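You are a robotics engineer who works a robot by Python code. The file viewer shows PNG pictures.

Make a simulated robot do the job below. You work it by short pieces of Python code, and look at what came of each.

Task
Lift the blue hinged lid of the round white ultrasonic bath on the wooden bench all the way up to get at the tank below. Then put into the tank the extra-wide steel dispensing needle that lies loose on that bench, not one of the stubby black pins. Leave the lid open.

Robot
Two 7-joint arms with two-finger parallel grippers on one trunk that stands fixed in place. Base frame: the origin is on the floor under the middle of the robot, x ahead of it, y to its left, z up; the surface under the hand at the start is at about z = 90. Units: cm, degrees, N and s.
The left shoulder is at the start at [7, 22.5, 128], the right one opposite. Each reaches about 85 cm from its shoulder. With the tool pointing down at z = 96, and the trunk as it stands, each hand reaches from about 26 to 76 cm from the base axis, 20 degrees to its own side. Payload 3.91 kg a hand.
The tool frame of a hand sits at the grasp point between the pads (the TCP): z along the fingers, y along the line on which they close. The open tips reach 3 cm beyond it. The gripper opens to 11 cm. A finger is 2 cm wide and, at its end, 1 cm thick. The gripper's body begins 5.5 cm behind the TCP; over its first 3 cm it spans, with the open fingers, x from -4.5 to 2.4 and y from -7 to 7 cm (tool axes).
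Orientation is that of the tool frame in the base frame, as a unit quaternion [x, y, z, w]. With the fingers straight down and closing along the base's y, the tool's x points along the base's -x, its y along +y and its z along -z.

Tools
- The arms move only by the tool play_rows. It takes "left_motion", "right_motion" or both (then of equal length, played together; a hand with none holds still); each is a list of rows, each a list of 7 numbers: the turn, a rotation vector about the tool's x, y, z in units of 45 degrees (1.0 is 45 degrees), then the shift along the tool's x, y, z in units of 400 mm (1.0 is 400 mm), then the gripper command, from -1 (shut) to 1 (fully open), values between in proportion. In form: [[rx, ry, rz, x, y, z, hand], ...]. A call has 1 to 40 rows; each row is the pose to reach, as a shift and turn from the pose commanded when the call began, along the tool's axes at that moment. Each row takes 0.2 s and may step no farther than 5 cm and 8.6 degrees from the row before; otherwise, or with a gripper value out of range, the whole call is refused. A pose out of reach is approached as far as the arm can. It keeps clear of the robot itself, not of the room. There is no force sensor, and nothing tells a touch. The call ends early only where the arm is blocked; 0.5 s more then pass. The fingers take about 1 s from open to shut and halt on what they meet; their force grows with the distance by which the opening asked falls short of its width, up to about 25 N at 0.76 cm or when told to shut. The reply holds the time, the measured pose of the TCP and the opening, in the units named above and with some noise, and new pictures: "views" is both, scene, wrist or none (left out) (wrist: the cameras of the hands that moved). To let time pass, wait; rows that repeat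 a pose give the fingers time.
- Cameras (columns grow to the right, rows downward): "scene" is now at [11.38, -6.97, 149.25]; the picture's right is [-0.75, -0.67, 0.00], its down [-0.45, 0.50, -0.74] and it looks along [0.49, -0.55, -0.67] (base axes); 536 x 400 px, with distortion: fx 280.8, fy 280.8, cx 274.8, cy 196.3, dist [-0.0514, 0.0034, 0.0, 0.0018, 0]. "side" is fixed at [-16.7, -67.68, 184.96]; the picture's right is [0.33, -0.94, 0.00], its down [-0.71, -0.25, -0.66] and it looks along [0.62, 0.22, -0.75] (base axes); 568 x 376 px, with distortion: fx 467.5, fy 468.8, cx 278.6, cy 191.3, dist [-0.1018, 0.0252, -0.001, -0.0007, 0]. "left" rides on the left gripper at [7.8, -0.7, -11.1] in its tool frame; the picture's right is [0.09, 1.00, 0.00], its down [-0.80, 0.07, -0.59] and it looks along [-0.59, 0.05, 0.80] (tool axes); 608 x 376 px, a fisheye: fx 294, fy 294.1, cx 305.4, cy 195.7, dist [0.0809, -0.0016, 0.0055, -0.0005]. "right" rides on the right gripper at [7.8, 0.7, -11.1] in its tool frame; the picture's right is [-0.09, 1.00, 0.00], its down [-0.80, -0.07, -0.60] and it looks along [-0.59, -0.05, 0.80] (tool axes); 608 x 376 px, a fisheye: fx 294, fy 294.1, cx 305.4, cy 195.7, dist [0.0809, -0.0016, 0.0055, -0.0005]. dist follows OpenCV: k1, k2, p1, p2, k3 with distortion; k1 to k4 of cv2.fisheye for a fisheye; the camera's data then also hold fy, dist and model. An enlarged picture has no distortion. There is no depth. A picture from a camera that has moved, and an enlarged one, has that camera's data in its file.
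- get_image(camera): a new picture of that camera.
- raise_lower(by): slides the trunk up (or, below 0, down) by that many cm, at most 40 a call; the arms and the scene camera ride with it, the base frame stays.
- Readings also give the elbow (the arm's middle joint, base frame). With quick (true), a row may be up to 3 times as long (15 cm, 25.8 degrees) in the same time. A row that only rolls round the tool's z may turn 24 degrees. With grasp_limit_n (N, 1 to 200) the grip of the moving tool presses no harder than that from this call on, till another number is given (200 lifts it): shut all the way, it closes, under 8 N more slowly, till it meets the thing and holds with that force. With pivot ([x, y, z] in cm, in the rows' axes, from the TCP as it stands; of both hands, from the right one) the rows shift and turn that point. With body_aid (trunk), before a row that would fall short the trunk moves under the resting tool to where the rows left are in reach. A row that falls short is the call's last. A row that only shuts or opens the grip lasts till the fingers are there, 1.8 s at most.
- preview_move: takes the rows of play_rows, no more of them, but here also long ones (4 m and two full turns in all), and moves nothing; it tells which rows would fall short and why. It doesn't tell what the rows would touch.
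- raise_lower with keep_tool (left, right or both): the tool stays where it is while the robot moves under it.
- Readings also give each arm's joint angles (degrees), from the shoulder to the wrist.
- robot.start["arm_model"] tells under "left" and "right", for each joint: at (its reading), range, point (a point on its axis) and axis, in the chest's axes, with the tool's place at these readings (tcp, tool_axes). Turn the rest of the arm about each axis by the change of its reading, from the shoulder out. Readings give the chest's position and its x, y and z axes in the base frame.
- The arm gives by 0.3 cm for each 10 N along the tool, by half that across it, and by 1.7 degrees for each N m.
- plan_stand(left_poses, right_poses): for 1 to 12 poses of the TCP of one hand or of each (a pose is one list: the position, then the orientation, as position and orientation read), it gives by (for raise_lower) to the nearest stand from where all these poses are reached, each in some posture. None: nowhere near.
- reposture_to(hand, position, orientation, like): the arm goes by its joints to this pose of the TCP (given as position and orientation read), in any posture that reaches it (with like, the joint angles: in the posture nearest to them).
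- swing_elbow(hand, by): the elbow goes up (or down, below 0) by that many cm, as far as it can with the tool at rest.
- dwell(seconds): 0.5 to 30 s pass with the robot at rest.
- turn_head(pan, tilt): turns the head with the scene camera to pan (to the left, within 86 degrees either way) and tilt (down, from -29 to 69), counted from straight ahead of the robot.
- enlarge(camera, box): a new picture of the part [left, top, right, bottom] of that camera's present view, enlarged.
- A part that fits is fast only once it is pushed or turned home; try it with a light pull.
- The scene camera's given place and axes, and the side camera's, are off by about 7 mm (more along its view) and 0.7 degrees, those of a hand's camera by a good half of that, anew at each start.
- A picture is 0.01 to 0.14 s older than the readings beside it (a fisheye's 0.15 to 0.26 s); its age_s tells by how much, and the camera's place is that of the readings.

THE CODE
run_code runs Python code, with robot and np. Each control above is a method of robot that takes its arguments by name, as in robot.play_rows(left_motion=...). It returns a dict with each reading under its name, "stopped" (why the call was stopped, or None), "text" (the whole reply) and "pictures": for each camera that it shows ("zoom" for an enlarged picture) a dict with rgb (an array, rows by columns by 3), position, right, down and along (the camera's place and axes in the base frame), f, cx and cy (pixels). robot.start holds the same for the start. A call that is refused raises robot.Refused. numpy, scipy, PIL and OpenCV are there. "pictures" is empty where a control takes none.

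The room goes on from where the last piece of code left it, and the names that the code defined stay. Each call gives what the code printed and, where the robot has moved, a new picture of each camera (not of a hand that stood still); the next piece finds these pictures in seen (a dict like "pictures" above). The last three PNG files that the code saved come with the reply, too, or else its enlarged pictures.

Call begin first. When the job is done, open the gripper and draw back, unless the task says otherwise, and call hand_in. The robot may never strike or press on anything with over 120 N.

Request:
begin()

```text
The code runs in /workdir/runs/start0.
t: 0.0
left_position: [44.13, -5.08, 135.46]
left_orientation: [-0.001, 1.0, 0.001, -0.001]
left_grip_width: 10.98
left_joint angles: [165.8, -9.0, -137.7, 79.2, -28.3, 83.5, -165.2]
left_elbow: [15.69, 16.74, 156.13]
right_position: [34.75, -36.09, 128.52]
right_orientation: [0.0, 1.0, 0.001, -0.001]
right_grip_width: 11.0
right_joint angles: [10.1, 142.4, 11.0, 114.3, -83.9, 55.9, 118.0]
right_elbow: [4.78, -40.39, 152.04]
trunk travel left (down, up): [-77.5, 16.5]
chest position: [0.33, -0.22, 128.04]
chest axes: [[1.0, 0.0002, -0.0027], [-0.0002, 1.0, 0.0018], [0.0027, -0.0018, 1.0]]
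head pan, tilt: [-48.3, 41.9]
at 0 s; pictures: scene, right, left, side
```

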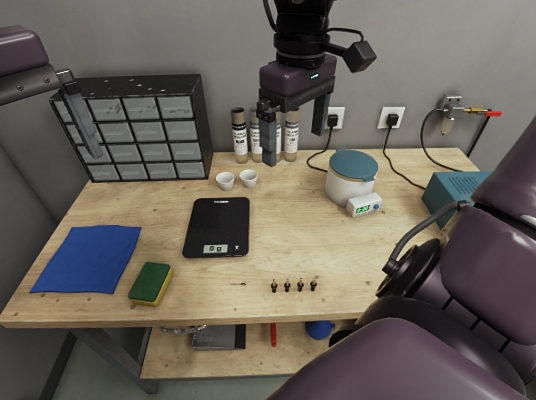

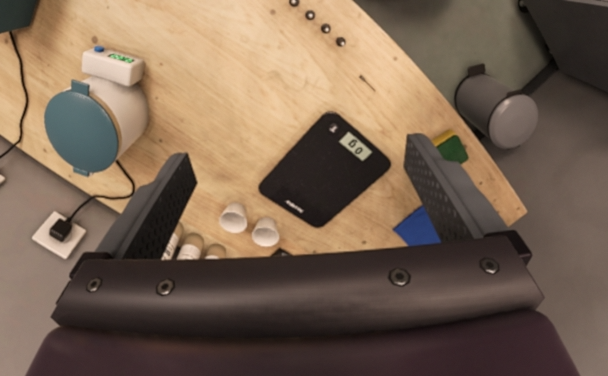

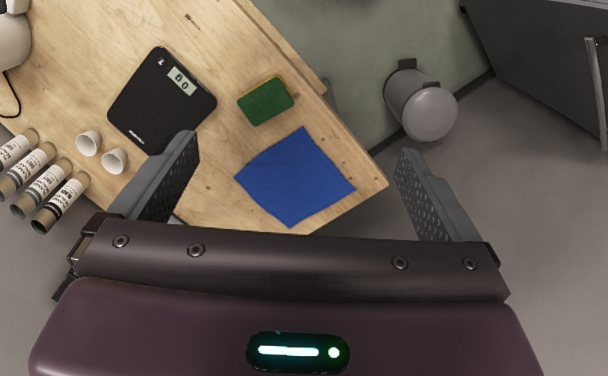

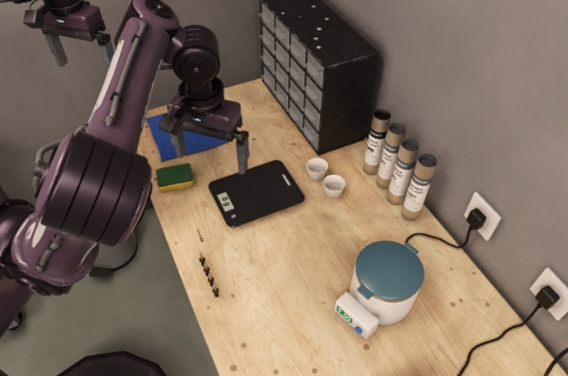

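```python
import pprint
print(robot.start.keys())
pprint.pprint({k:v for k,v in robot.start.items() if k not in('pictures','text')})
for k,p in robot.start['pictures'].items():
    print(k,{a:b for a,b in p.items() if a!='rgb'})
from PIL import Image
def sv(p,n): Image.fromarray(p['rgb']).save(n)
r=robot.enlarge(camera='scene',box=[305,135,405,225]); z1=r['pictures']['zoom']; sv(z1,'a.png'); print(r['text'])
r=robot.enlarge(camera='side',box=[325,225,445,345]); z2=r['pictures']['zoom']; sv(z2,'b.png'); print(r['text'])
r=robot.enlarge(camera='scene',box=[220,255,330,315]); z3=r['pictures']['zoom']; sv(z3,'c.png'); print(r['text'])
```

```text
dict_keys(['stopped', 'text', 't', 'left_position', 'left_orientation', 'left_grip_width', 'left_joint angles', 'left_elbow', 'right_position', 'right_orientation', 'right_grip_width', 'right_joint angles', 'right_elbow', 'trunk travel left (down, up)', 'chest position', 'chest axes', 'head pan, tilt', 'pictures', 'arm_model'])
{'arm_model': {'left': {'at': [165.84,
                               -8.95,
                               -137.71,
                               79.19,
                               -28.32,
                               83.51,
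                               -165.19],
                        'axis': [[0.0, -1.0, 0.0018],
                                 [-0.9703, 0.0004, 0.242],
                                 [-0.239, 0.1539, -0.9587],
                                 [0.6808, 0.7306, -0.0525],
                                 [-0.1049, 0.0263, -0.9941],
                                 [0.2554, 0.9668, -0.0013],
                                 [-0.0044, 0.0025, 1.0]],
                        'point': [[6.65, 15.73, 0.01],
                                  [6.65, 22.73, 0.0],
                                  [8.8, 21.35, 8.62],
                                  [15.21, 16.79, 28.2],
                                  [36.08, -2.71, 27.49],
                                  [43.28, -4.62, 26.68],
                                  [43.31, -4.63, 21.18]],
                        'range': [[-66.0, 170.0],
                                  [-23.0, 147.0],
                                  [-147.0, 147.0],
                                  [2.0, 144.0],
                                  [-84.0, 84.0],
                                  [-115.0, 115.0],
                                  [-172.0, 172.0]],
                        'slides': [False,
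                                   False,
                                   False,
                                   False,
                                   False,
                                   False,
                                   False],
                        'tcp': [43.37, -4.66, 7.68],
                        'tool_axes': [[-1.0, -0.0003, -0.0044],
                                      [-0.0003, 1.0, -0.0025],
                                      [0.0044, -0.0025, -1.0]]},
               'right': {'at': [10.11,
                                142.39,
                                11.01,
                                114.28,
                                -83.85,
                                55.91,
                                118.03],
                         'axis': [[0.0, -1.0, 0.0018],
                                  [-0.984, -0.0003, -0.1783],
                                  [-0.1412, -0.6089, 0.7806],
                                  [-0.2948, 0.7786, 0.554],
                                  [0.2598, -0.4926, 0.8306],
                                  [0.8827, 0.4699, 0.0026],
                                  [0.0043, -0.0027, -1.0]],
                         'point': [[6.65, -15.27, 0.07],
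                                   [6.65, -22.27, 0.08],
                                   [5.38, -27.75, 7.1],
                                   [4.3, -40.23, 24.07],
                                   [31.03, -30.13, 24.11],
                                   [33.97, -35.63, 19.93],
                                   [33.99, -35.64, 14.43]],
                         'range': [[-66.0, 170.0],
                                   [-23.0, 147.0],
                                   [-147.0, 147.0],
                                   [2.0, 144.0],
                                   [-84.0, 84.0],
                                   [-115.0, 115.0],
                                   [-172.0, 172.0]],
                         'slides': [False,
                                    False,
                                    False,
                                    False,
                                    False,
                                    False,
                                    False],
                         'tcp': [34.05, -35.68, 0.93],
                         'tool_axes': [[-1.0, 0.0, -0.0043],
                                       [0.0, 1.0, -0.0027],
                                       [0.0043, -0.0027, -1.0]]}},
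 'chest axes': [[1.0, 0.0002, -0.0027],
                [-0.0002, 1.0, 0.0018],
                [0.0027, -0.0018, 1.0]],
 'chest position': [0.33, -0.22, 128.04],
 'head pan, tilt': [-48.3, 41.9],
 'left_elbow': [15.69, 16.74, 156.13],
 'left_grip_width': 10.98,
 'left_joint angles': [165.8, -9.0, -137.7, 79.2, -28.3, 83.5, -165.2],
 'left_orientation': [-0.001, 1.0, 0.001, -0.001],
 'left_position': [44.13, -5.08, 135.46],
 'right_elbow': [4.78, -40.39, 152.04],
 'right_grip_width': 11.0,
 'right_joint angles': [10.1, 142.4, 11.0, 114.3, -83.9, 55.9, 118.0],
 'right_orientation': [0.0, 1.0, 0.001, -0.001],
 'right_position': [34.75, -36.09, 128.52],
 'stopped': None,
 't': 0.0,
 'trunk travel left (down, up)': [-77.5, 16.5]}
scene {'position': array([ 11.38,  -6.97, 149.25]), 'right': array([-0.746 , -0.6659,  0.0008]), 'down': array([-0.4468,  0.4997, -0.7421]), 'along': array([ 0.4937, -0.554 , -0.6703]), 'f': 280.8, 'cx': 274.8, 'cy': 196.3, 'fy': 280.8, 'dist': array([-0.0514,  0.0034,  0.    ,  0.0018,  0.    ]), 'model': 'radial', 'age_s': 0.096}
right {'position': array([ 27.06, -35.33, 139.76]), 'right': array([0.0878, 0.9961, 0.0013]), 'down': array([ 0.8013, -0.0714,  0.594 ]), 'along': array([ 0.5918, -0.0511, -0.8044]), 'f': 294.0, 'cx': 305.4, 'cy': 195.7, 'fy': 294.1, 'dist': array([ 0.0809, -0.0016,  0.0055, -0.0005]), 'model': 'fisheye', 'age_s': 0.194}
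left {'position': array([ 36.42,  -5.78, 146.53]), 'right': array([-8.820e-02,  9.961e-01,  4.000e-04]), 'down': array([0.8016, 0.0708, 0.5936]), 'along': array([ 0.5913,  0.0527, -0.8048]), 'f': 294.0, 'cx': 305.4, 'cy': 195.7, 'fy': 294.1, 'dist': array([ 0.0809, -0.0016,  0.0055, -0.0005]), 'model': 'fisheye', 'age_s': 0.198}
side {'position': array([-16.7 , -67.68, 184.96]), 'right': array([ 0.3346, -0.9424,  0.    ]), 'down': array([-0.7056, -0.2505, -0.6628]), 'along': array([ 0.6246,  0.2218, -0.7488]), 'f': 467.5, 'cx': 278.6, 'cy': 191.3, 'fy': 468.8, 'dist': array([-0.1018,  0.0252, -0.001 , -0.0007,  0.    ]), 'model': 'radial', 'age_s': 0.106}
4.35 times; it has an f, cx and cy of its own
3.05 times; it has an f, cx and cy of its own
4.82 times; it has an f, cx and cy of its own
at 0 s; pictures: a.png, b.png, c.png
```

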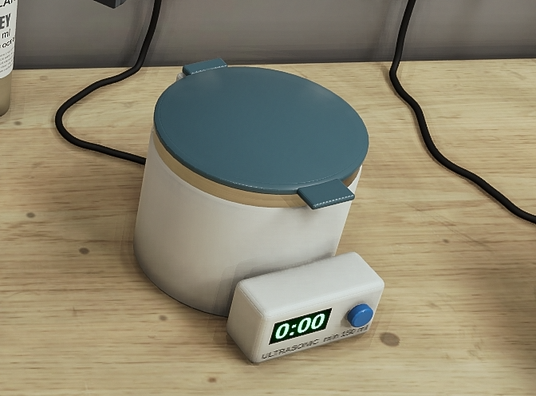

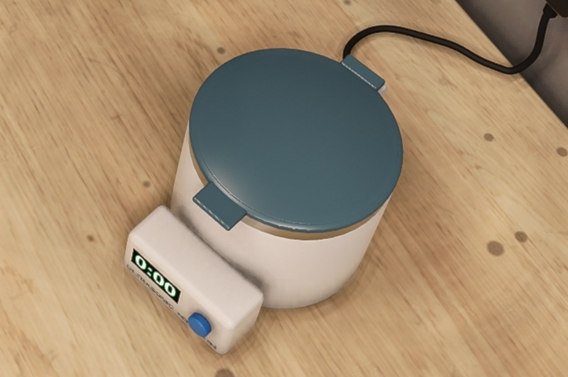

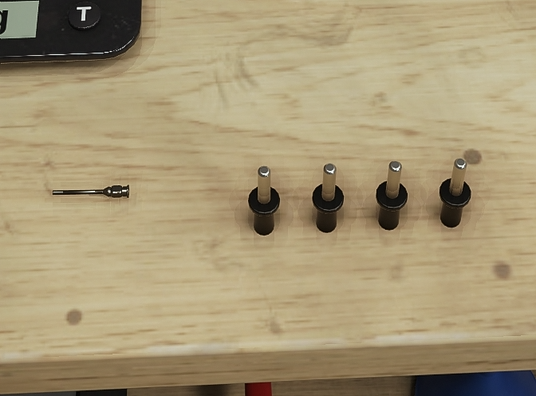

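```python
import cv2
from scipy.spatial.transform import Rotation as Ro
def Kof(p): return np.array([[p['f'],0,p['cx']],[0,p.get('fy',p['f']),p['cy']],[0,0,1.]])
def Rof(p): return np.stack([p['right'],p['down'],p['along']],1)
def ray(p,u,v):
    K=Kof(p); pt=np.array([[[u,v]]],float)
    m=p.get('model')
    if m=='fisheye': n=cv2.fisheye.undistortPoints(pt,K,np.array(p['dist'],float))[0,0]
    elif p.get('dist') is not None: n=cv2.undistortPoints(pt,K,np.array(p['dist'],float))[0,0]
    else: n=np.array([(u-K[0,2])/K[0,0],(v-K[1,2])/K[1,1]])
    d=Rof(p)@np.array([n[0],n[1],1.]); return np.array(p['position'],float),d/np.linalg.norm(d)
def proj(p,P):
    P=np.atleast_2d(np.array(P,float)); c=(P-p['position'])@Rof(p); K=Kof(p)
    m=p.get('model')
    if m=='fisheye': return cv2.fisheye.projectPoints(c.reshape(-1,1,3),np.zeros(3),np.zeros(3),K,np.array(p['dist'],float))[0].reshape(-1,2)
    d=np.array(p['dist'],float) if p.get('dist') is not None else np.zeros(5)
    return cv2.projectPoints(c.reshape(-1,1,3),np.zeros(3),np.zeros(3),K,d)[0].reshape(-1,2)
def onz(p,u,v,z):
    o,d=ray(p,u,v); return o+d*(z-o[2])/d[2]
def tri(*obs):
    A=np.zeros((3,3));b=np.zeros(3);rs=[ray(*o) for o in obs]
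    for o,d in rs:
        M=np.eye(3)-np.outer(d,d);A+=M;b+=M@o
    X=np.linalg.solve(A,b)
    return X.round(2),[round(float(np.linalg.norm(np.cross(X-o,d))),2) for o,d in rs]
np.set_printoptions(precision=3,suppress=True)
print({a:b for a,b in z1.items() if a!='rgb'})
S=robot.start['pictures']
print('tab front L',tri((z1,313,208),(z2,193,199)))
print('tab front R',tri((z1,355,198),(z2,228,229)))
print('hinge',tri((z1,204,65),(z2,364,70)))
print('lid c',tri((z1,261,129),(z2,297,139)))
print('button',tri((z1,361,316),(z2,199,325)))
print('needle',tri((z3,118,191),(S['side'],201,239)))
print('needle',tri((z3,118,191),(S['right'],362,77)))
print('needle',onz(z3,118,191,90.3),onz(z3,53,192,90.3))
print('button',tri((z1,361,316),(S['right'],99,49)))
```

```text
{'position': array([ 11.38,  -6.97, 149.25]), 'right': array([-0.746, -0.666,  0.001]), 'down': array([-0.447,  0.5  , -0.742]), 'along': array([ 0.494, -0.554, -0.67 ]), 'f': 1221.0, 'cx': -83.9, 'cy': 269.4, 'age_s': 0.096}
tab front L (array([ 32.31, -66.7 , 102.03]), [0.48, 0.48])
tab front R (array([ 30.88, -69.31, 102.07]), [0.52, 0.52])
hinge (array([ 45.78, -75.64, 102.46]), [0.61, 0.61])
lid c (array([ 39.14, -72.28, 101.83]), [0.57, 0.57])
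button (array([ 28.13, -69.16,  93.66]), [0.44, 0.44])
needle (array([ 39.35, -27.55,  92.13]), [0.36, 0.36])
needle (array([ 38.95, -27.28,  92.45]), [0.15, 0.15])
needle [ 39.836 -28.091  90.3  ] [ 42.132 -25.968  90.3  ]
button (array([ 28.03, -70.57,  92.24]), [0.12, 0.12])
at 0 s; pictures: none, as the robot has not moved
```

```python
from scipy.spatial.transform import Slerp
last=dict(robot.start)
G={'left':1.0,'right':1.0}
def upd(r):
    global last
    for k,v in r.items():
        if k!='pictures': last[k]=v
    return r
def pose(h): return np.array(last[h+'_position'],float),Ro.from_quat(last[h+'_orientation'])
def ori(yaw,pitch=0,roll=0):
    # yaw: heading of the "forward" (camera look) direction; pitch: tool z tilted toward forward
    R0=Ro.from_matrix(np.array([[-1,0,0],[0,1,0],[0,0,-1.]]))
    return Ro.from_euler('z',yaw,degrees=True)*Ro.from_euler('y',-pitch,degrees=True)*R0*Ro.from_euler('z',roll,degrees=True)
def rows_for(h,way,step=3.0,ast=6.0):
    p0,R0=pose(h); rows=[]; pp,Rp=p0,R0
    for w in way:
        p,R,g=w; p=np.array(p,float)
        n=int(max(1,np.ceil(np.linalg.norm(p-pp)/step),np.ceil(np.degrees((Rp.inv()*R).magnitude())/ast)))
        sl=Slerp([0,1],Ro.concatenate([Rp,R]))
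        for i in range(1,n+1):
            t=i/n; q=pp+(p-pp)*t; Q=sl(t)
            rows.append([*(np.degrees((R0.inv()*Q).as_rotvec())/45),*(R0.inv().apply(q-p0)/40),g])
        pp,Rp=p,R
    return [[float(x) for x in r] for r in rows]
def show(r,h):
    p,R=pose(h)
    print('t',r.get('t'),'stopped',r.get('stopped'),h,p,'z',R.apply([0,0,1]),'y',R.apply([0,1,0]),'w',last[h+'_grip_width'],'J',last[h+'_joint angles'],'elb',last[h+'_elbow'])
def path(h,way,step=3.0,ast=6.0,views='none',**kw):
    rows=rows_for(h,way,step,ast)
    assert len(rows)<=40,len(rows)
    r=upd(robot.play_rows(**{h+'_motion':rows},views=views,**kw)); G[h]=way[-1][2]; show(r,h); return r
def go(h,p,R=None,g=None,**kw):
    if R is None: R=pose(h)[1]
    if g is None: g=G[h]
    return path(h,[(p,R,g)],**kw)
def prev(h,way,step=4.5,ast=8):
    r=robot.preview_move(**{h+'_motion':rows_for(h,way,step,ast)}); print(r['text'])
def img(c): return robot.get_image(camera=c)['pictures'][c]
def zoom(c,box,n=None):
    z=robot.enlarge(camera=c,box=[int(b) for b in box])['pictures']['zoom']
    if n: sv(z,n)
    return z
def zat(c,P,half,n=None,p=None):
    p=p or img(c); u,v=proj(p,P)[0]; H,W=p['rgb'].shape[:2]
    hw=half; hh=half*H/W
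    u=min(max(u,hw),W-hw); v=min(max(v,hh),H-hh)
    return zoom(c,[u-hw,v-hh,u+hw,v+hh],n)
print(ori(0).as_quat(), ori(-28,30).apply([0,0,1]))
prev('right',[([30,-66,118],ori(-28),1)])
```

```text
[0. 1. 0. 0.] [ 0.441 -0.235 -0.866]
every row is in reach
at 0 s; pictures: scene, side
```

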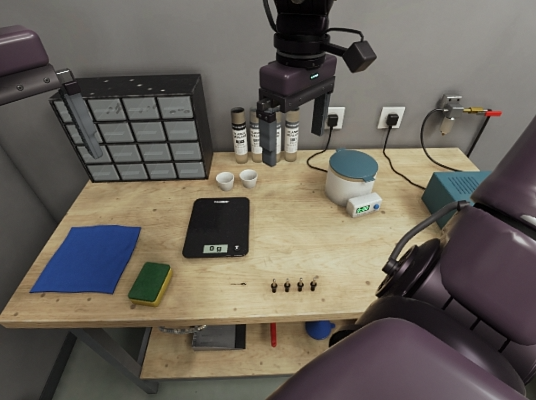

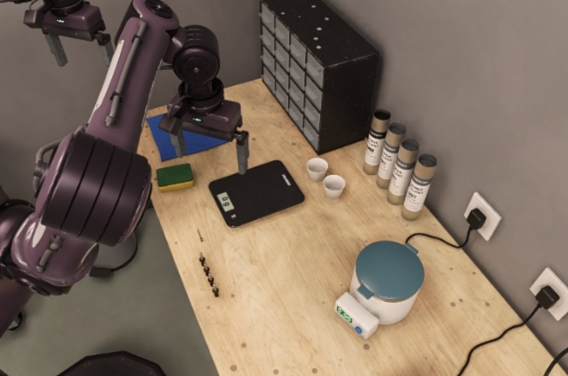

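```python
r=go('right',[30,-66,118],ori(-28),1)
A1=img('right'); ZA1=zat('right',[36,-71,101],110,'a.png',A1)
```

```text
t 3.2 stopped None right [ 30.03 -66.09 118.1 ] z [ 0.002 -0.    -1.   ] y [0.471 0.882 0.   ] w 11.0 J [4.3, 132.0, -32.3, 80.1, -71.8, 45.6, 101.9] elb [7.45, -45.4, 147.15]
at 3 s; pictures: scene, right, side, a.png
```

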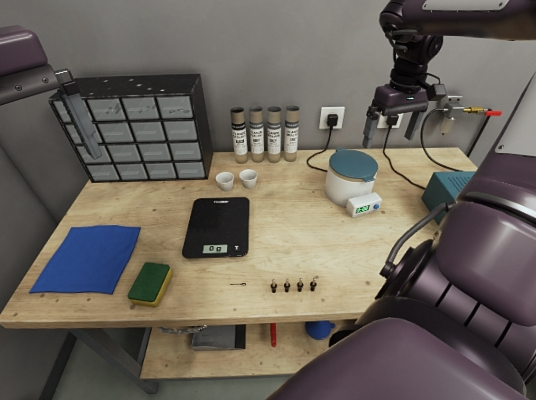

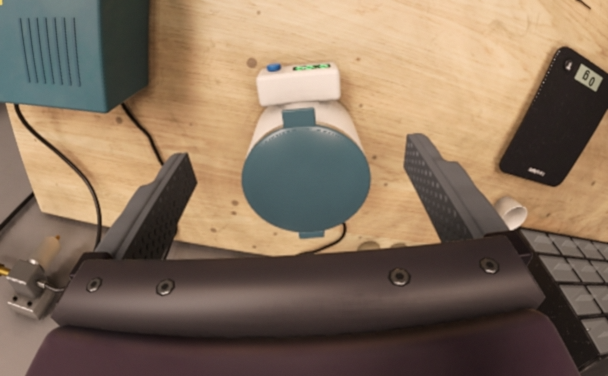

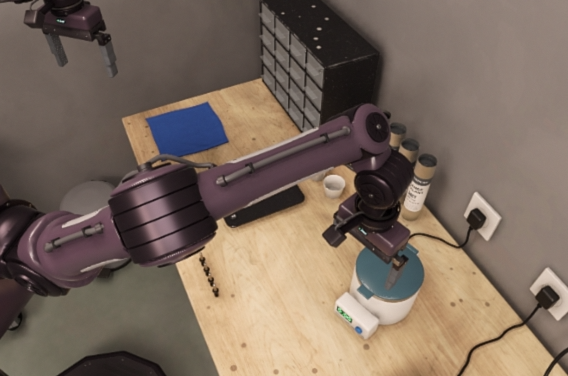

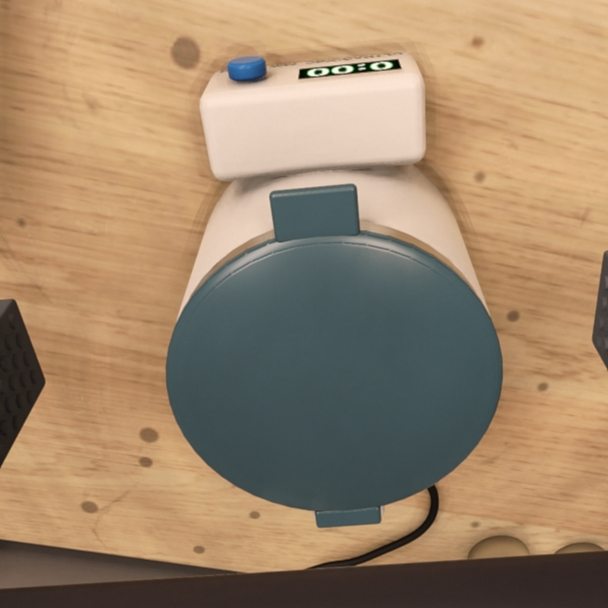

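```python
print({a:b for a,b in ZA1.items() if a!='rgb'})
r=go('right',[35,-60,112],ori(-70),1)
A2=img('right'); ZA2=zat('right',[36,-71,101],110,'a.png',A2)
r=go('right',[29,-74,112],ori(10),1)
A3=img('right'); ZA3=zat('right',[36,-71,101],110,'b.png',A3)
```

```text
{'position': array([ 23.43, -61.73, 129.25]), 'right': array([0.547, 0.837, 0.003]), 'down': array([ 0.671, -0.441,  0.596]), 'along': array([ 0.5  , -0.324, -0.803]), 'f': 755.2, 'cx': 331.8, 'cy': 415.5, 'age_s': 0.202}
t 5.1 stopped None right [ 34.86 -59.79 112.03] z [-0.002 -0.003 -1.   ] y [ 0.941  0.339 -0.003] w 11.0 J [4.6, 121.9, -21.4, 90.2, -73.8, 31.3, 157.6] elb [7.47, -48.22, 143.29]
t 8.5 stopped None right [ 29.05 -74.2  111.97] z [ 0.002  0.002 -1.   ] y [-0.177  0.984  0.002] w 11.0 J [-13.9, 128.7, -42.2, 66.6, -45.3, 56.1, 70.1] elb [12.79, -46.58, 144.82]
at 8 s; pictures: scene, right, side, a.png, b.png
```

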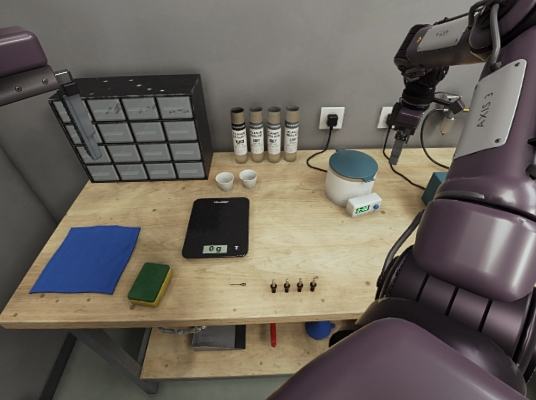

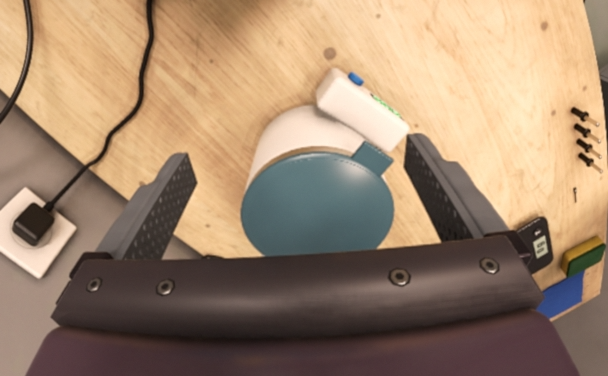

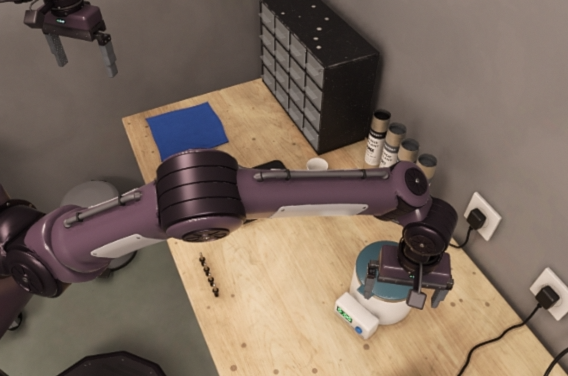

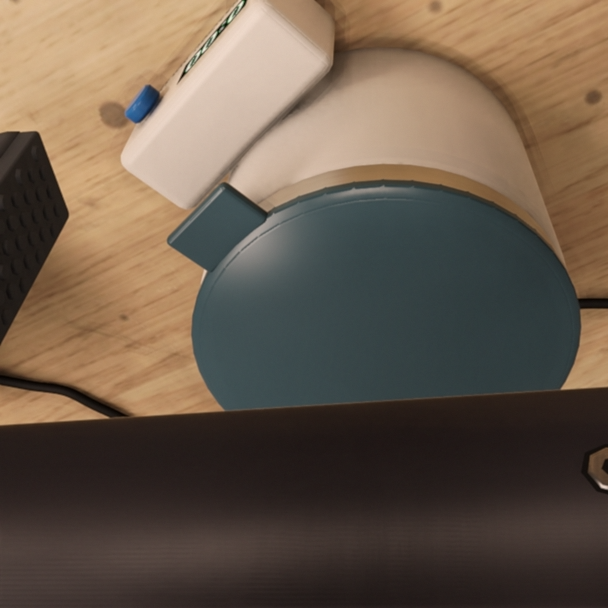

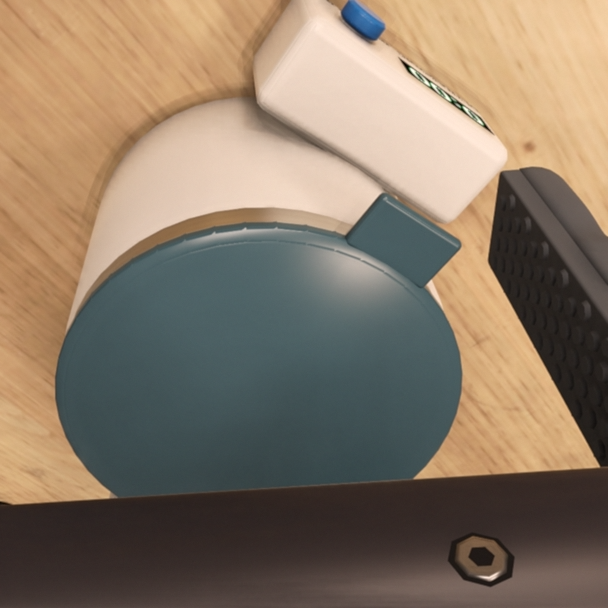

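```python
print('tab corner R',tri((ZA1,272,194),(ZA2,168,241),(ZA3,385,196)))
print('tab corner L',tri((ZA1,355,187),(ZA2,225,186),(ZA3,460,244)))
print('tab root R',tri((ZA1,276,240),(ZA2,211,270),(ZA3,347,240)))
print('tab root L',tri((ZA1,359,234),(ZA2,267,215),(ZA3,423,287)))
print('knot',tri((ZA1,185,52),(ZA2,113,114),(A3,330,53)))
print('knot2',tri((ZA1,480,177),(ZA2,436,6)))
print('button',tri((ZA1,247,68),(ZA2,142,103),(ZA3,363,20)))
for z in (100,100.5,101,101.5):
    pts=np.array([onz(ZA1,u,v,z) for u,v in [(166,372),(502,368),(334,511),(200,455),(470,455),(185,305),(480,295),(260,497),(410,497)]])
    A=np.c_[2*pts[:,:2],np.ones(len(pts))]; s=np.linalg.lstsq(A,(pts[:,:2]**2).sum(1),rcond=None)[0]
    print(z,s[:2],np.sqrt(s[2]+s[0]**2+s[1]**2),onz(ZA1,317,526,z),onz(ZA1,381,523,z))
```

```text
tab corner R (array([ 30.73, -68.99, 101.97]), [0.06, 0.25, 0.28])
tab corner L (array([ 32.23, -66.29, 101.89]), [0.08, 0.19, 0.23])
tab root R (array([ 32.3 , -69.89, 101.97]), [0.1, 0.23, 0.28])
tab root L (array([ 33.82, -67.09, 101.95]), [0.09, 0.26, 0.27])
knot (array([ 25.99, -71.55,  89.94]), [0.08, 0.33, 0.31])
knot2 (array([ 39.19, -62.53,  89.64]), [0.05, 0.05])
button (array([ 27.83, -68.89,  93.07]), [0.09, 0.31, 0.32])
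100 [ 40.419 -72.567] 7.883517156554371 [ 47.418 -78.283 100.   ] [ 49.128 -75.274 100.   ]
100.5 [ 40.128 -72.381] 7.748756179519292 [ 47.008 -78.    100.5  ] [ 48.689 -75.043 100.5  ]
101 [ 39.838 -72.196] 7.613995202483664 [ 46.598 -77.717 101.   ] [ 48.25  -74.811 101.   ]
101.5 [ 39.547 -72.011] 7.47923422544843 [ 46.188 -77.434 101.5  ] [ 47.81 -74.58 101.5 ]
at 8 s; pictures: none, as the robot has not moved
```

```python
sc=S['scene']
for uv in [(215,152),(330,150),(460,148),(0,322),(300,316)]: print(uv,onz(sc,*uv,90))
print('blue box',onz(A1,108,110,100),onz(A1,149,85,90))
yaw=-28.7
f=np.array([np.cos(np.radians(yaw)),np.sin(np.radians(yaw)),0]); up=np.array([0,0,1.]); lf=np.cross(up,f)
C=np.array([39.3,-71.88,0]); Hn=C+7.9*f+101.4*up
def arc(th,r): t=np.radians(th); return Hn-r*np.cos(t)*f+r*np.sin(t)*up
def tcp_for(P,R,off): return np.array(P)-R.apply(off)
for pit in (50,60,70):
    R=ori(yaw,pit)
    way=[([25,-64,112],ori(yaw,20),1),(tcp_for(arc(0,22),R,[-1,0,3]),R,1)]+[(tcp_for(arc(t,16),R,[-1,0,3]),R,1) for t in range(-4,120,15)]
    print(pit); prev('right',way)
```

```text
(215, 152) [ 88.987 -59.552  90.   ]
(330, 150) [ 56.903 -90.067  90.   ]
(460, 148) [  19.071 -126.745   90.   ]
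(0, 322) [72.729 15.256 90.   ]
(300, 316) [ 25.395 -30.862  90.   ]
blue box [ 18.984 -85.748 100.   ] [ 19.332 -85.412  90.   ]
50
every row is in reach
60
every row is in reach
70
every row is in reach
at 8 s; pictures: scene, side
```

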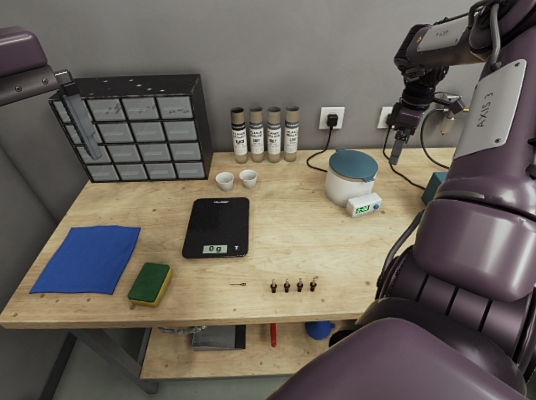

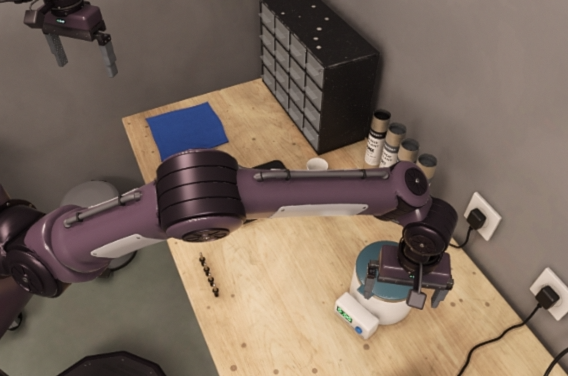

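```python
Rh=ori(yaw,60)
r=go('right',[25,-64,113],ori(yaw,25),1)
A4=img('right'); ZA4=zat('right',[36,-71,101],110,'a.png',A4)
r=go('right',arc(0,26)+[0,0,6],Rh,1)
A5=img('right'); ZA5=zat('right',[33,-68.5,101],110,'b.png',A5)
```

```text
t 10.6 stopped None right [ 25.13 -64.03 113.06] z [ 0.371 -0.203 -0.906] y [ 0.479  0.878 -0.001] w 11.0 J [47.2, 141.2, -65.5, 113.4, -45.3, 19.1, 112.7] elb [-8.82, -42.78, 143.52]
t 12.3 stopped None right [ 24.16 -63.31 110.12] z [ 0.604 -0.33  -0.725] y [ 0.478  0.878 -0.001] w 11.0 J [89.1, 147.0, -87.4, 121.8, -47.9, -1.2, 93.6] elb [-17.07, -40.74, 128.7]
at 12 s; pictures: scene, right, side, a.png, b.png
```

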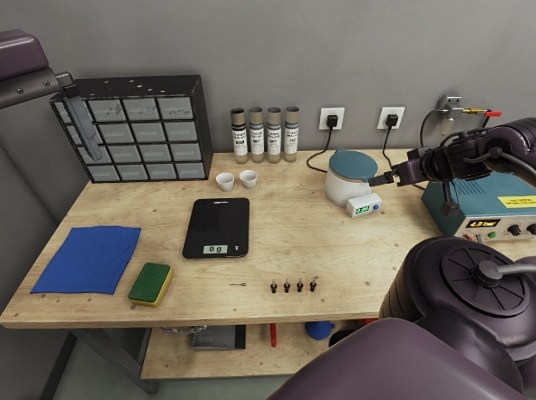

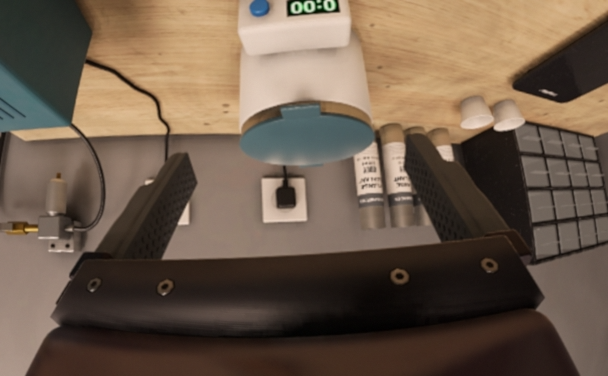

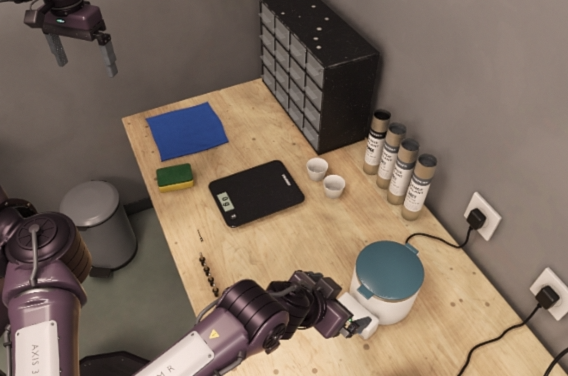

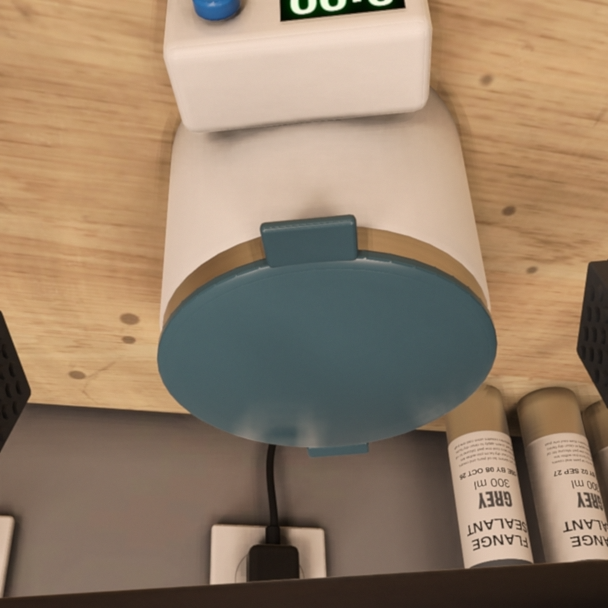

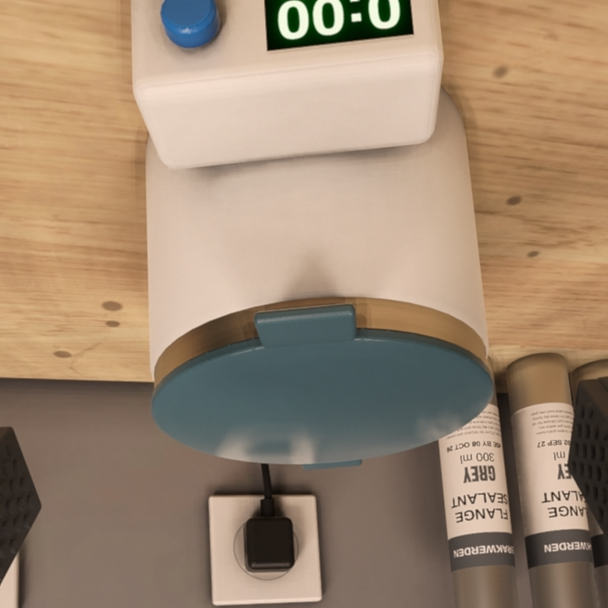

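```python
print(r['text'])
def show(r,h):
    p,R=pose(h)
    extra=[l for l in r['text'].split('\n') if not any(l.startswith(k) for k in ('t:','left_','right_','chest','head','trunk'))]
    print('t',r.get('t'),'stopped',r.get('stopped'),h,p,'z',R.apply([0,0,1]),'y',R.apply([0,1,0]),'w',last[h+'_grip_width'],'J',last[h+'_joint angles'],'elb',last[h+'_elbow'],'chest',last['chest position'],extra)
for pit in (45,50,60):
    R=ori(yaw,pit)
    way=[(tcp_for(arc(0,20),R,[-1,0,3]),R,1)]+[(tcp_for(arc(t,16),R,[-1,0,3]),R,1) for t in range(-4,120,15)]
    print(pit); prev('right',way,3,6)
```

```text
t: 12.3
left_position: [44.14, -5.23, 135.38]
left_orientation: [-0.002, 1.0, 0.001, -0.001]
left_grip_width: 10.98
left_joint angles: [165.5, -8.9, -137.8, 79.4, -28.3, 83.2, -165.2]
left_elbow: [15.66, 16.54, 156.23]
right_position: [24.16, -63.31, 110.12]
right_orientation: [0.229, 0.9, -0.092, 0.359]
right_grip_width: 11.0
right_joint angles: [89.1, 147.0, -87.4, 121.8, -47.9, -1.2, 93.6]
right_elbow: [-17.07, -40.74, 128.7]
right hand out of reach, approached as far as the arm can: row 4 (row 4: joint 2 at its end (1 is at the shoulder); short by 0.8 cm and 5.0 degrees)
right joints allow a turn about the tool's z of: [80.0, -260.0]
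trunk travel left (down, up): [-77.5, 16.5]
chest position: [0.29, -0.25, 128.22]
chest axes: [[1.0, 0.0002, -0.0018], [-0.0002, 1.0, 0.0023], [0.0018, -0.0023, 1.0]]
head pan, tilt: [-48.3, 41.9]
45
every row is in reach
50
every row is in reach
60
right hand would fall short: row 1, 2, 3 (row 1: joint 2 at its end (1 is at the shoulder); short by 2.3 cm and 5.0 degrees; another posture of the arm reaches the last pose; with body_aid the robot looks for a place from which the rows are in reach)
at 12 s; pictures: scene, side
```

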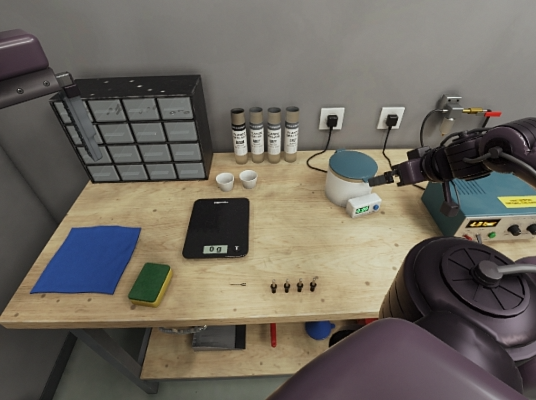

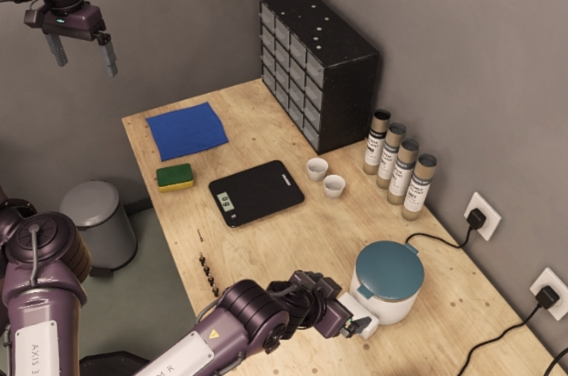

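```python
from scipy.optimize import least_squares
def corr(p,x,full=None):
    # x: rotation(3, deg) and shift (3, cm) in the axes of the full camera
    F=Rof(full or p); q=dict(p); dR=F@Ro.from_rotvec(np.radians(x[:3])).as_matrix()@F.T
    for k in('right','down','along'): q[k]=dR@p[k]
    q['position']=p['position']+F@x[3:6]; return q
def ortho(p,x0,x1,y0,y1,z,res):
    xs=np.arange(x0,x1,res); ys=np.arange(y0,y1,res); X,Y=np.meshgrid(xs,ys)
    P=np.c_[X.ravel(),Y.ravel(),np.full(X.size,z)]
    uv=proj(p,P).astype(np.float32); c=(P-p['position'])@p['along']; uv[c<1]=-10
    m=uv.reshape(*X.shape,2)
    return cv2.remap(p['rgb'],m[...,0],m[...,1],cv2.INTER_LINEAR),m
views=[A1,A2,A3,A4,A5,S['right']]
x0,x1,y0,y1,res=10,70,-100,-25,0.1
O=[ortho(p,x0,x1,y0,y1,90,res) for p in views]
def prep(o,m):
    hsv=cv2.cvtColor(o,cv2.COLOR_RGB2HSV)
    mask=((hsv[...,0]>9)&(hsv[...,0]<25)&(hsv[...,1]>55)&(hsv[...,2]>110)&(m[...,1]<250)).astype(np.uint8)
    mask=cv2.morphologyEx(mask,cv2.MORPH_CLOSE,np.ones((9,9),np.uint8))
    g=cv2.cvtColor(o,cv2.COLOR_RGB2GRAY).astype(np.float32)
    g=cv2.GaussianBlur(g,(0,0),1.2)-cv2.GaussianBlur(g,(0,0),6)
    return g,cv2.erode(mask,np.ones((51,51),np.uint8))
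PP=[prep(*o) for o in O]
M=[]
for i in range(len(views)):
  for j in range(i+1,len(views)):
    gi,mi=PP[i]; gj,mj=PP[j]
    pts=cv2.goodFeaturesToTrack(gi,60,0.03,20,mask=(mi&mj),blockSize=9)
    if pts is None: continue
    n=0
    for u,v in pts[:,0].astype(int):
        h=18;s=14
        if min(u,v)<h+s or u>=gi.shape[1]-h-s-1 or v>=gi.shape[0]-h-s-1: continue
        cc=cv2.matchTemplate(gj[v-h-s:v+h+s+1,u-h-s:u+h+s+1],gi[v-h:v+h+1,u-h:u+h+1],cv2.TM_CCOEFF_NORMED)
        _,mx,_,l=cv2.minMaxLoc(cc)
        if mx>0.8 and 0<l[0]<2*s and 0<l[1]<2*s:
            M.append((i,j,O[i][1][v,u],O[j][1][v+l[1]-s,u+l[0]-s])); n+=1
    print(i,j,n,end=' | ')
def resid(x):
    cs=[corr(p,x) for p in views]; e=[]
    for i,j,a,b in M: e+=list((onz(cs[i],*a,x[6])-onz(cs[j],*b,x[6]))[:2]/0.1)
    return np.r_[e,x[:3]/0.3,x[3:6]/0.3]
s=least_squares(resid,np.r_[np.zeros(6),90.],loss='soft_l1')
print(); print(s.x,np.sqrt(np.mean(resid(np.r_[np.zeros(6),90.])**2))*.1,np.sqrt(np.mean(s.fun**2))*.1)
print('sd',np.sqrt(np.diag(np.linalg.inv(s.jac.T@s.jac))))
XC=s.x
c=lambda z,a:corr(z,XC,a)
Z=[c(ZA1,A1),c(ZA2,A2),c(ZA3,A3),c(ZA4,A4),c(ZA5,A5)]
print('tab corner R',tri((Z[0],272,194),(Z[1],168,241),(Z[2],385,196),(Z[3],262,228),(Z[4],256,320)))
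print('tab corner L',tri((Z[0],355,187),(Z[1],225,186),(Z[2],460,244),(Z[3],355,221),(Z[4],355,314)))
print('root R',tri((Z[0],276,240),(Z[1],211,270),(Z[2],347,240),(Z[3],268,266),(Z[4],262,345)))
print('root L',tri((Z[0],359,234),(Z[1],267,215),(Z[2],423,287),(Z[3],357,259),(Z[4],356,339)))
print('hinge R',tri((Z[0],317,526),(Z[3],309,456),(Z[4],305,469)))
print('hinge L',tri((Z[0],381,523),(Z[3],368,452),(Z[4],361,465)))
```

```text
0 1 8 | 0 2 37 | 0 3 23 | 0 4 17 | 0 5 19 | 1 2 16 | 1 3 23 | 1 4 39 | 1 5 19 | 2 3 29 | 2 4 14 | 2 5 9 | 3 4 22 | 3 5 17 | 4 5 9 | 
[-0.178  0.331  0.145  0.342 -0.303  1.039 89.947] 0.5682658707625502 0.20907670333389455
sd [0.043 0.034 0.021 0.029 0.041 0.024 0.026]
tab corner R (array([ 31.15, -68.71, 101.54]), [0.05, 0.06, 0.01, 0.2, 0.12])
tab corner L (array([ 32.61, -66.04, 101.57]), [0.02, 0.1, 0.07, 0.19, 0.18])
root R (array([ 32.69, -69.59, 101.57]), [0.01, 0.1, 0.04, 0.19, 0.1])
root L (array([ 34.16, -66.84, 101.62]), [0.03, 0.11, 0.02, 0.2, 0.14])
hinge R (array([ 45.73, -76.46, 101.88]), [0.04, 0.22, 0.2])
hinge L (array([ 47.27, -73.81, 101.86]), [0.09, 0.23, 0.14])
at 12 s; pictures: none, as the robot has not moved
```

```python
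B=img('right'); p,R=pose('right')
ZB1=zoom('right',[140,120,240,220],'a.png'); ZB2=zoom('right',[370,105,470,205],'b.png')
for nm,zz,sy in(('a',ZB1,-1),('b',ZB2,1)):
  for sx in(1,-1):
    P=p+R.apply([sx,sy*5.5,3]); print(nm,sx,proj(zz,P),proj(corr(zz,XC,B),P))
e=s.fun[:-6].reshape(-1,2)*.1
import collections
d=collections.defaultdict(list)
for m,ee in zip(M,e): d[m[:2]].append(ee)
for k,v in d.items(): print(k,np.median(v,0),np.std(v,0))
print(A5['position'],B['position'],A5['along'],B['along'])
```

```text
a 1 [[393.054 209.688]] [[305.69  220.377]]
a -1 [[448.748 373.28 ]] [[371.807 394.087]]
b 1 [[195.484 209.35 ]] [[187.908 212.096]]
b -1 [[172.955 383.24 ]] [[163.988 397.126]]
(0, 1) [-0.108  0.109] [0.147 0.111]
(0, 2) [0.005 0.057] [0.045 0.053]
(0, 3) [0.237 0.088] [0.06  0.093]
(0, 4) [-0.187 -0.015] [0.028 0.049]
(0, 5) [-0.161  0.092] [0.047 0.039]
(1, 2) [0.145 0.171] [0.177 0.103]
(1, 3) [ 0.477 -0.022] [0.197 0.1  ]
(1, 4) [-0.064 -0.238] [0.111 0.113]
(1, 5) [ 0.004 -0.058] [0.13  0.066]
(2, 3) [ 0.222 -0.011] [0.072 0.071]
(2, 4) [-0.201 -0.135] [0.047 0.058]
(2, 5) [-0.119  0.1  ] [0.063 0.101]
(3, 4) [-0.463 -0.126] [0.094 0.085]
(3, 5) [-0.39  -0.057] [0.057 0.08 ]
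(4, 5) [0.065 0.135] [0.131 0.157]
[ 12.99 -56.33 112.76] [ 12.99 -56.33 112.76] [ 0.839 -0.515 -0.176] [ 0.839 -0.515 -0.176]
at 12 s; pictures: a.png, b.png
```

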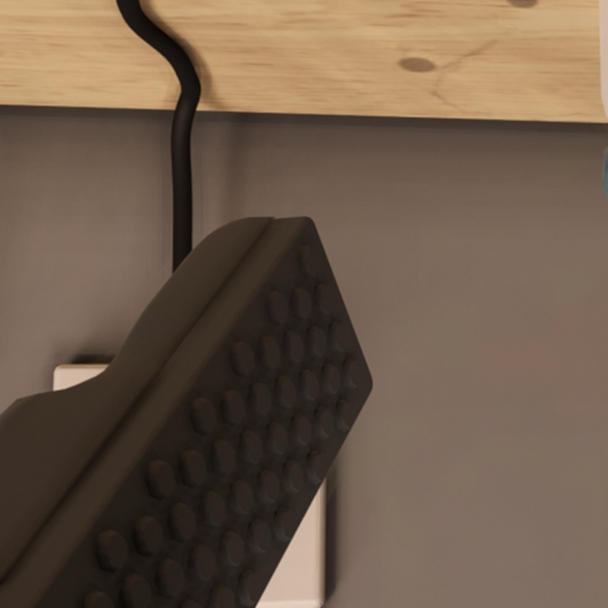

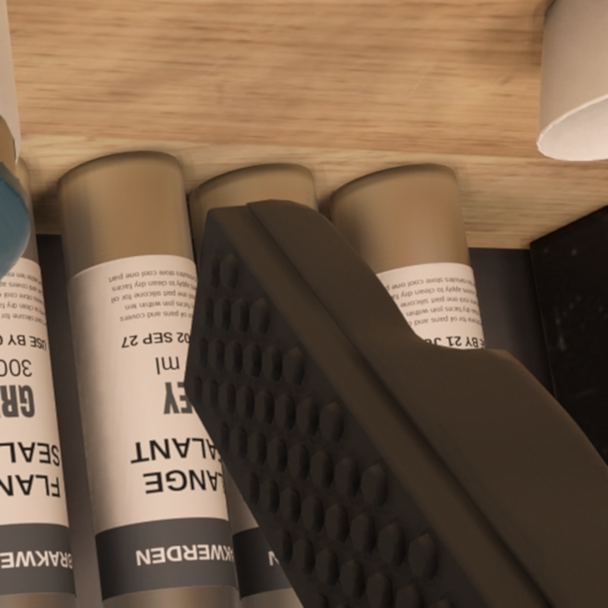

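```python
pB,RB=pose('right')
FT=[(ZB1,[1,-5.5,3],(313,217)),(ZB1,[-1,-5.5,3],(373,385)),(ZB2,[1,5.5,3],(209,210)),(ZB2,[-1,5.5,3],(184,390))]
def resid2(x):
    e=[]
    for zz,P,uv in FT: e+=list((proj(corr(zz,x,B),pB+RB.apply(P))[0]-uv)/2.0)
    return np.r_[resid(x),e]
s=least_squares(resid2,XC,loss='soft_l1'); print(s.x,s.fun[-8:]*2); XC=s.x
Z=[c(ZA1,A1),c(ZA2,A2),c(ZA3,A3),c(ZA4,A4),c(ZA5,A5)]
tR=tri((Z[0],272,194),(Z[1],168,241),(Z[2],385,196),(Z[3],262,228),(Z[4],256,320))
tL=tri((Z[0],355,187),(Z[1],225,186),(Z[2],460,244),(Z[3],355,221),(Z[4],355,314))
print(tR,tL)
print('hinge R',tri((Z[0],317,526),(Z[3],309,456),(Z[4],305,469)))
print('hinge L',tri((Z[0],381,523),(Z[3],368,452),(Z[4],361,465)))
for z in (101.3,101.6):
    pts=np.array([onz(Z[0],u,v,z) for u,v in [(166,372),(502,368),(334,511),(200,455),(470,455),(185,305),(480,295),(260,497),(410,497)]])
    A=np.c_[2*pts[:,:2],np.ones(len(pts))]; q=np.linalg.lstsq(A,(pts[:,:2]**2).sum(1),rcond=None)[0]
    print(z,q[:2],np.sqrt(q[2]+q[0]**2+q[1]**2),onz(Z[0],317,526,z+.3),onz(Z[0],381,523,z+.3))
print('box top corners',tri((Z[0],213,178),(Z[3],190,130),(Z[4],168,166)),tri((Z[0],203,105),(Z[3],168,55),(Z[4],138,90)))
zh=zoom('side',[385,232,425,260],'a.png'); zh2=zoom('scene',[325,138,365,168],'b.png')
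```

```text
[-0.12   0.374  0.151  0.282 -0.25   1.04  89.954] [ -2.362  -0.689   3.267   5.478 -16.054  -2.058 -15.384   3.332]
(array([ 31.14, -68.75, 101.56]), [0.05, 0.06, 0.04, 0.21, 0.12]) (array([ 32.6 , -66.08, 101.59]), [0.02, 0.08, 0.04, 0.2, 0.18])
hinge R (array([ 45.72, -76.49, 101.89]), [0.04, 0.22, 0.2])
hinge L (array([ 47.26, -73.84, 101.87]), [0.09, 0.23, 0.14])
101.3 [ 39.801 -71.566] 7.281250747487691 [ 46.018 -76.677 101.6  ] [ 47.593 -73.936 101.6  ]
101.6 [ 39.625 -71.457] 7.200247087166353 [ 45.769 -76.509 101.9  ] [ 47.327 -73.799 101.9  ]
box top corners (array([ 30.99, -72.17,  94.79]), [0.1, 0.15, 0.19]) (array([ 28.29, -70.77,  94.45]), [0.05, 0.18, 0.13])
at 12 s; pictures: a.png, b.png
```

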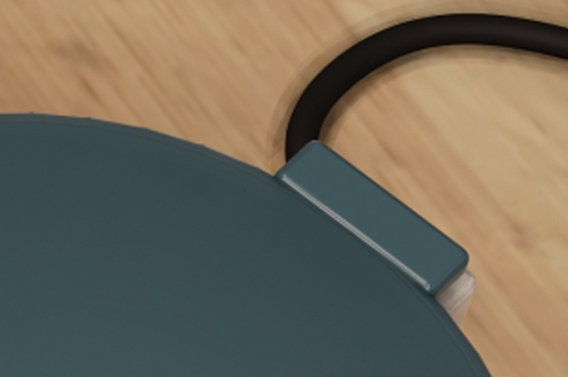

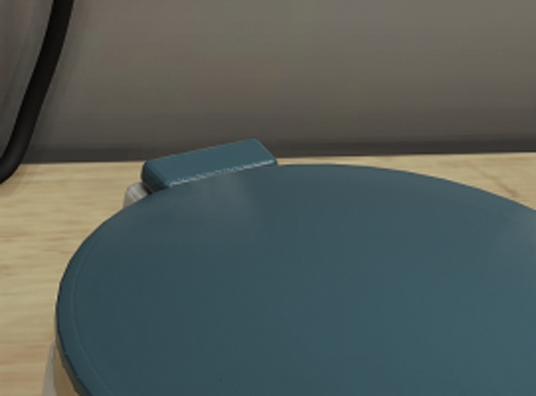

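```python
yaw=-28.4
f=np.array([np.cos(np.radians(yaw)),np.sin(np.radians(yaw)),0]); lf=np.cross(up,f)
C=np.array([39.63,-71.55,0]); Hn=C+7.3*f+101.4*up
Rh=ori(yaw,50); TIP=[-1,0,3]
r=go('right',pose('right')[0],None,-1)
P1=Hn-18.0*f-1.9*up
r=path('right',[(tcp_for(P1+3*up-1*f,Rh,TIP),Rh,-1),(tcp_for(P1,Rh,TIP),Rh,-1)],step=2)
robot.dwell(seconds=0.5)
z=zat('right',arc(0,16),70,'a.png'); z=zat('side',arc(0,16),50,'b.png');z=zat('scene',arc(0,16),45,'c.png')
```

```text
t 13.6 stopped None right [ 24.06 -63.38 110.13] z [ 0.606 -0.33  -0.724] y [ 0.477  0.879 -0.001] w 0.0 J [89.1, 147.2, -87.4, 121.9, -47.7, -1.2, 93.5] elb [-17.26, -40.4, 128.67] chest [0.12, -0.36, 128.14] ["right joints allow a turn about the tool's z of: [80.0, -260.0]"]
t 15.3 stopped None right [ 27.66 -65.16 100.67] z [ 0.671 -0.363 -0.646] y [0.479 0.878 0.004] w 0.0 J [90.7, 139.6, -110.9, 114.3, -21.0, -7.0, 84.6] elb [-14.45, -43.25, 127.2] chest [0.23, -0.43, 127.98] ["right joints allow a turn about the tool's z of: [100.0, -290.0]"]
at 16 s; pictures: scene, right, side, a.png, b.png, c.png
```

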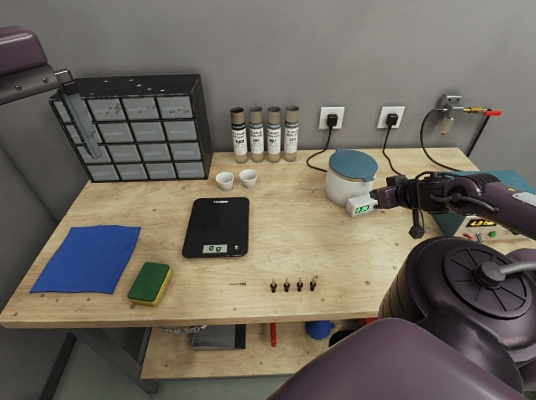

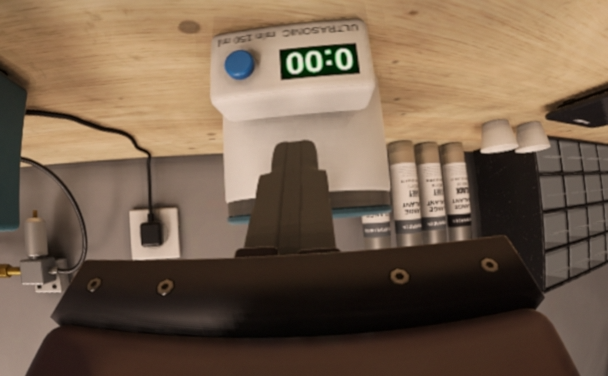

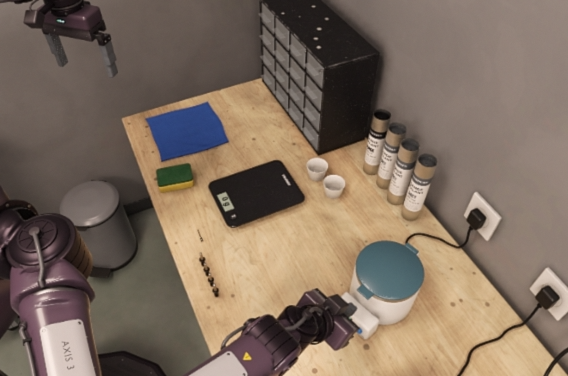

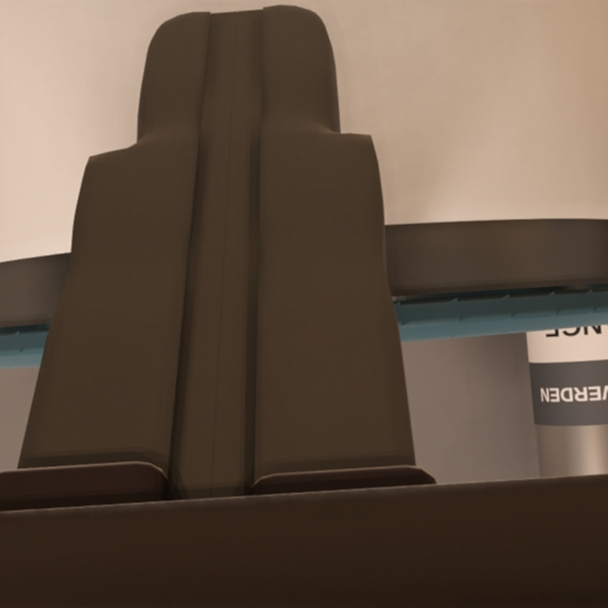

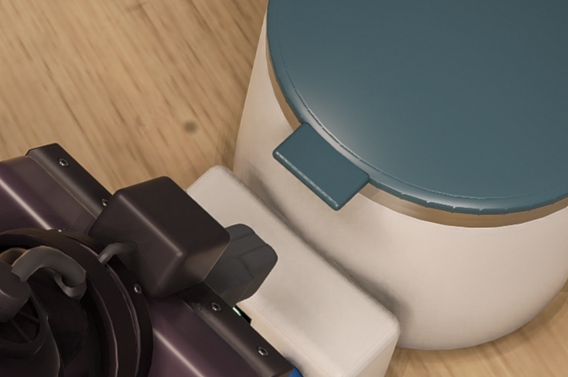

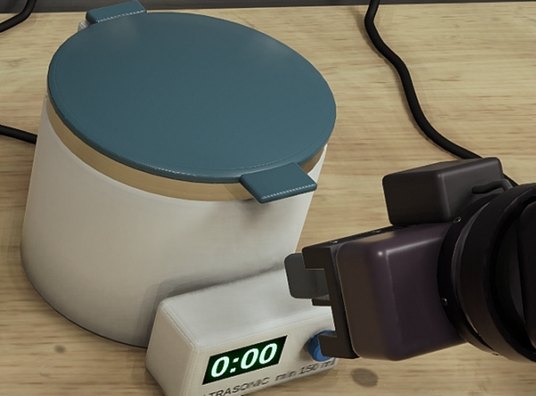

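```python
P2=Hn-15.05*f-1.9*up
r=go('right',tcp_for(P2,Rh,TIP),Rh,-1,step=0.7)
robot.dwell(seconds=0.5)
p,R=pose('right'); print(p+R.apply(TIP),P2)
z=zat('side',arc(0,16),35,'b.png');z=zat('scene',arc(0,16),30,'c.png')
```

```text
t 17.3 stopped None right [ 30.26 -66.34 100.63] z [ 0.675 -0.366 -0.641] y [0.477 0.879 0.001] w 0.0 J [91.9, 134.5, -110.8, 110.8, -21.3, -8.0, 86.1] elb [-12.6, -45.31, 126.85] chest [0.25, -0.42, 127.98] ["right joints allow a turn about the tool's z of: [100.0, -290.0]"]
[ 32.848 -67.743  99.476] [ 32.813 -67.864  99.5  ]
at 18 s; pictures: scene, right, side, b.png, c.png
```

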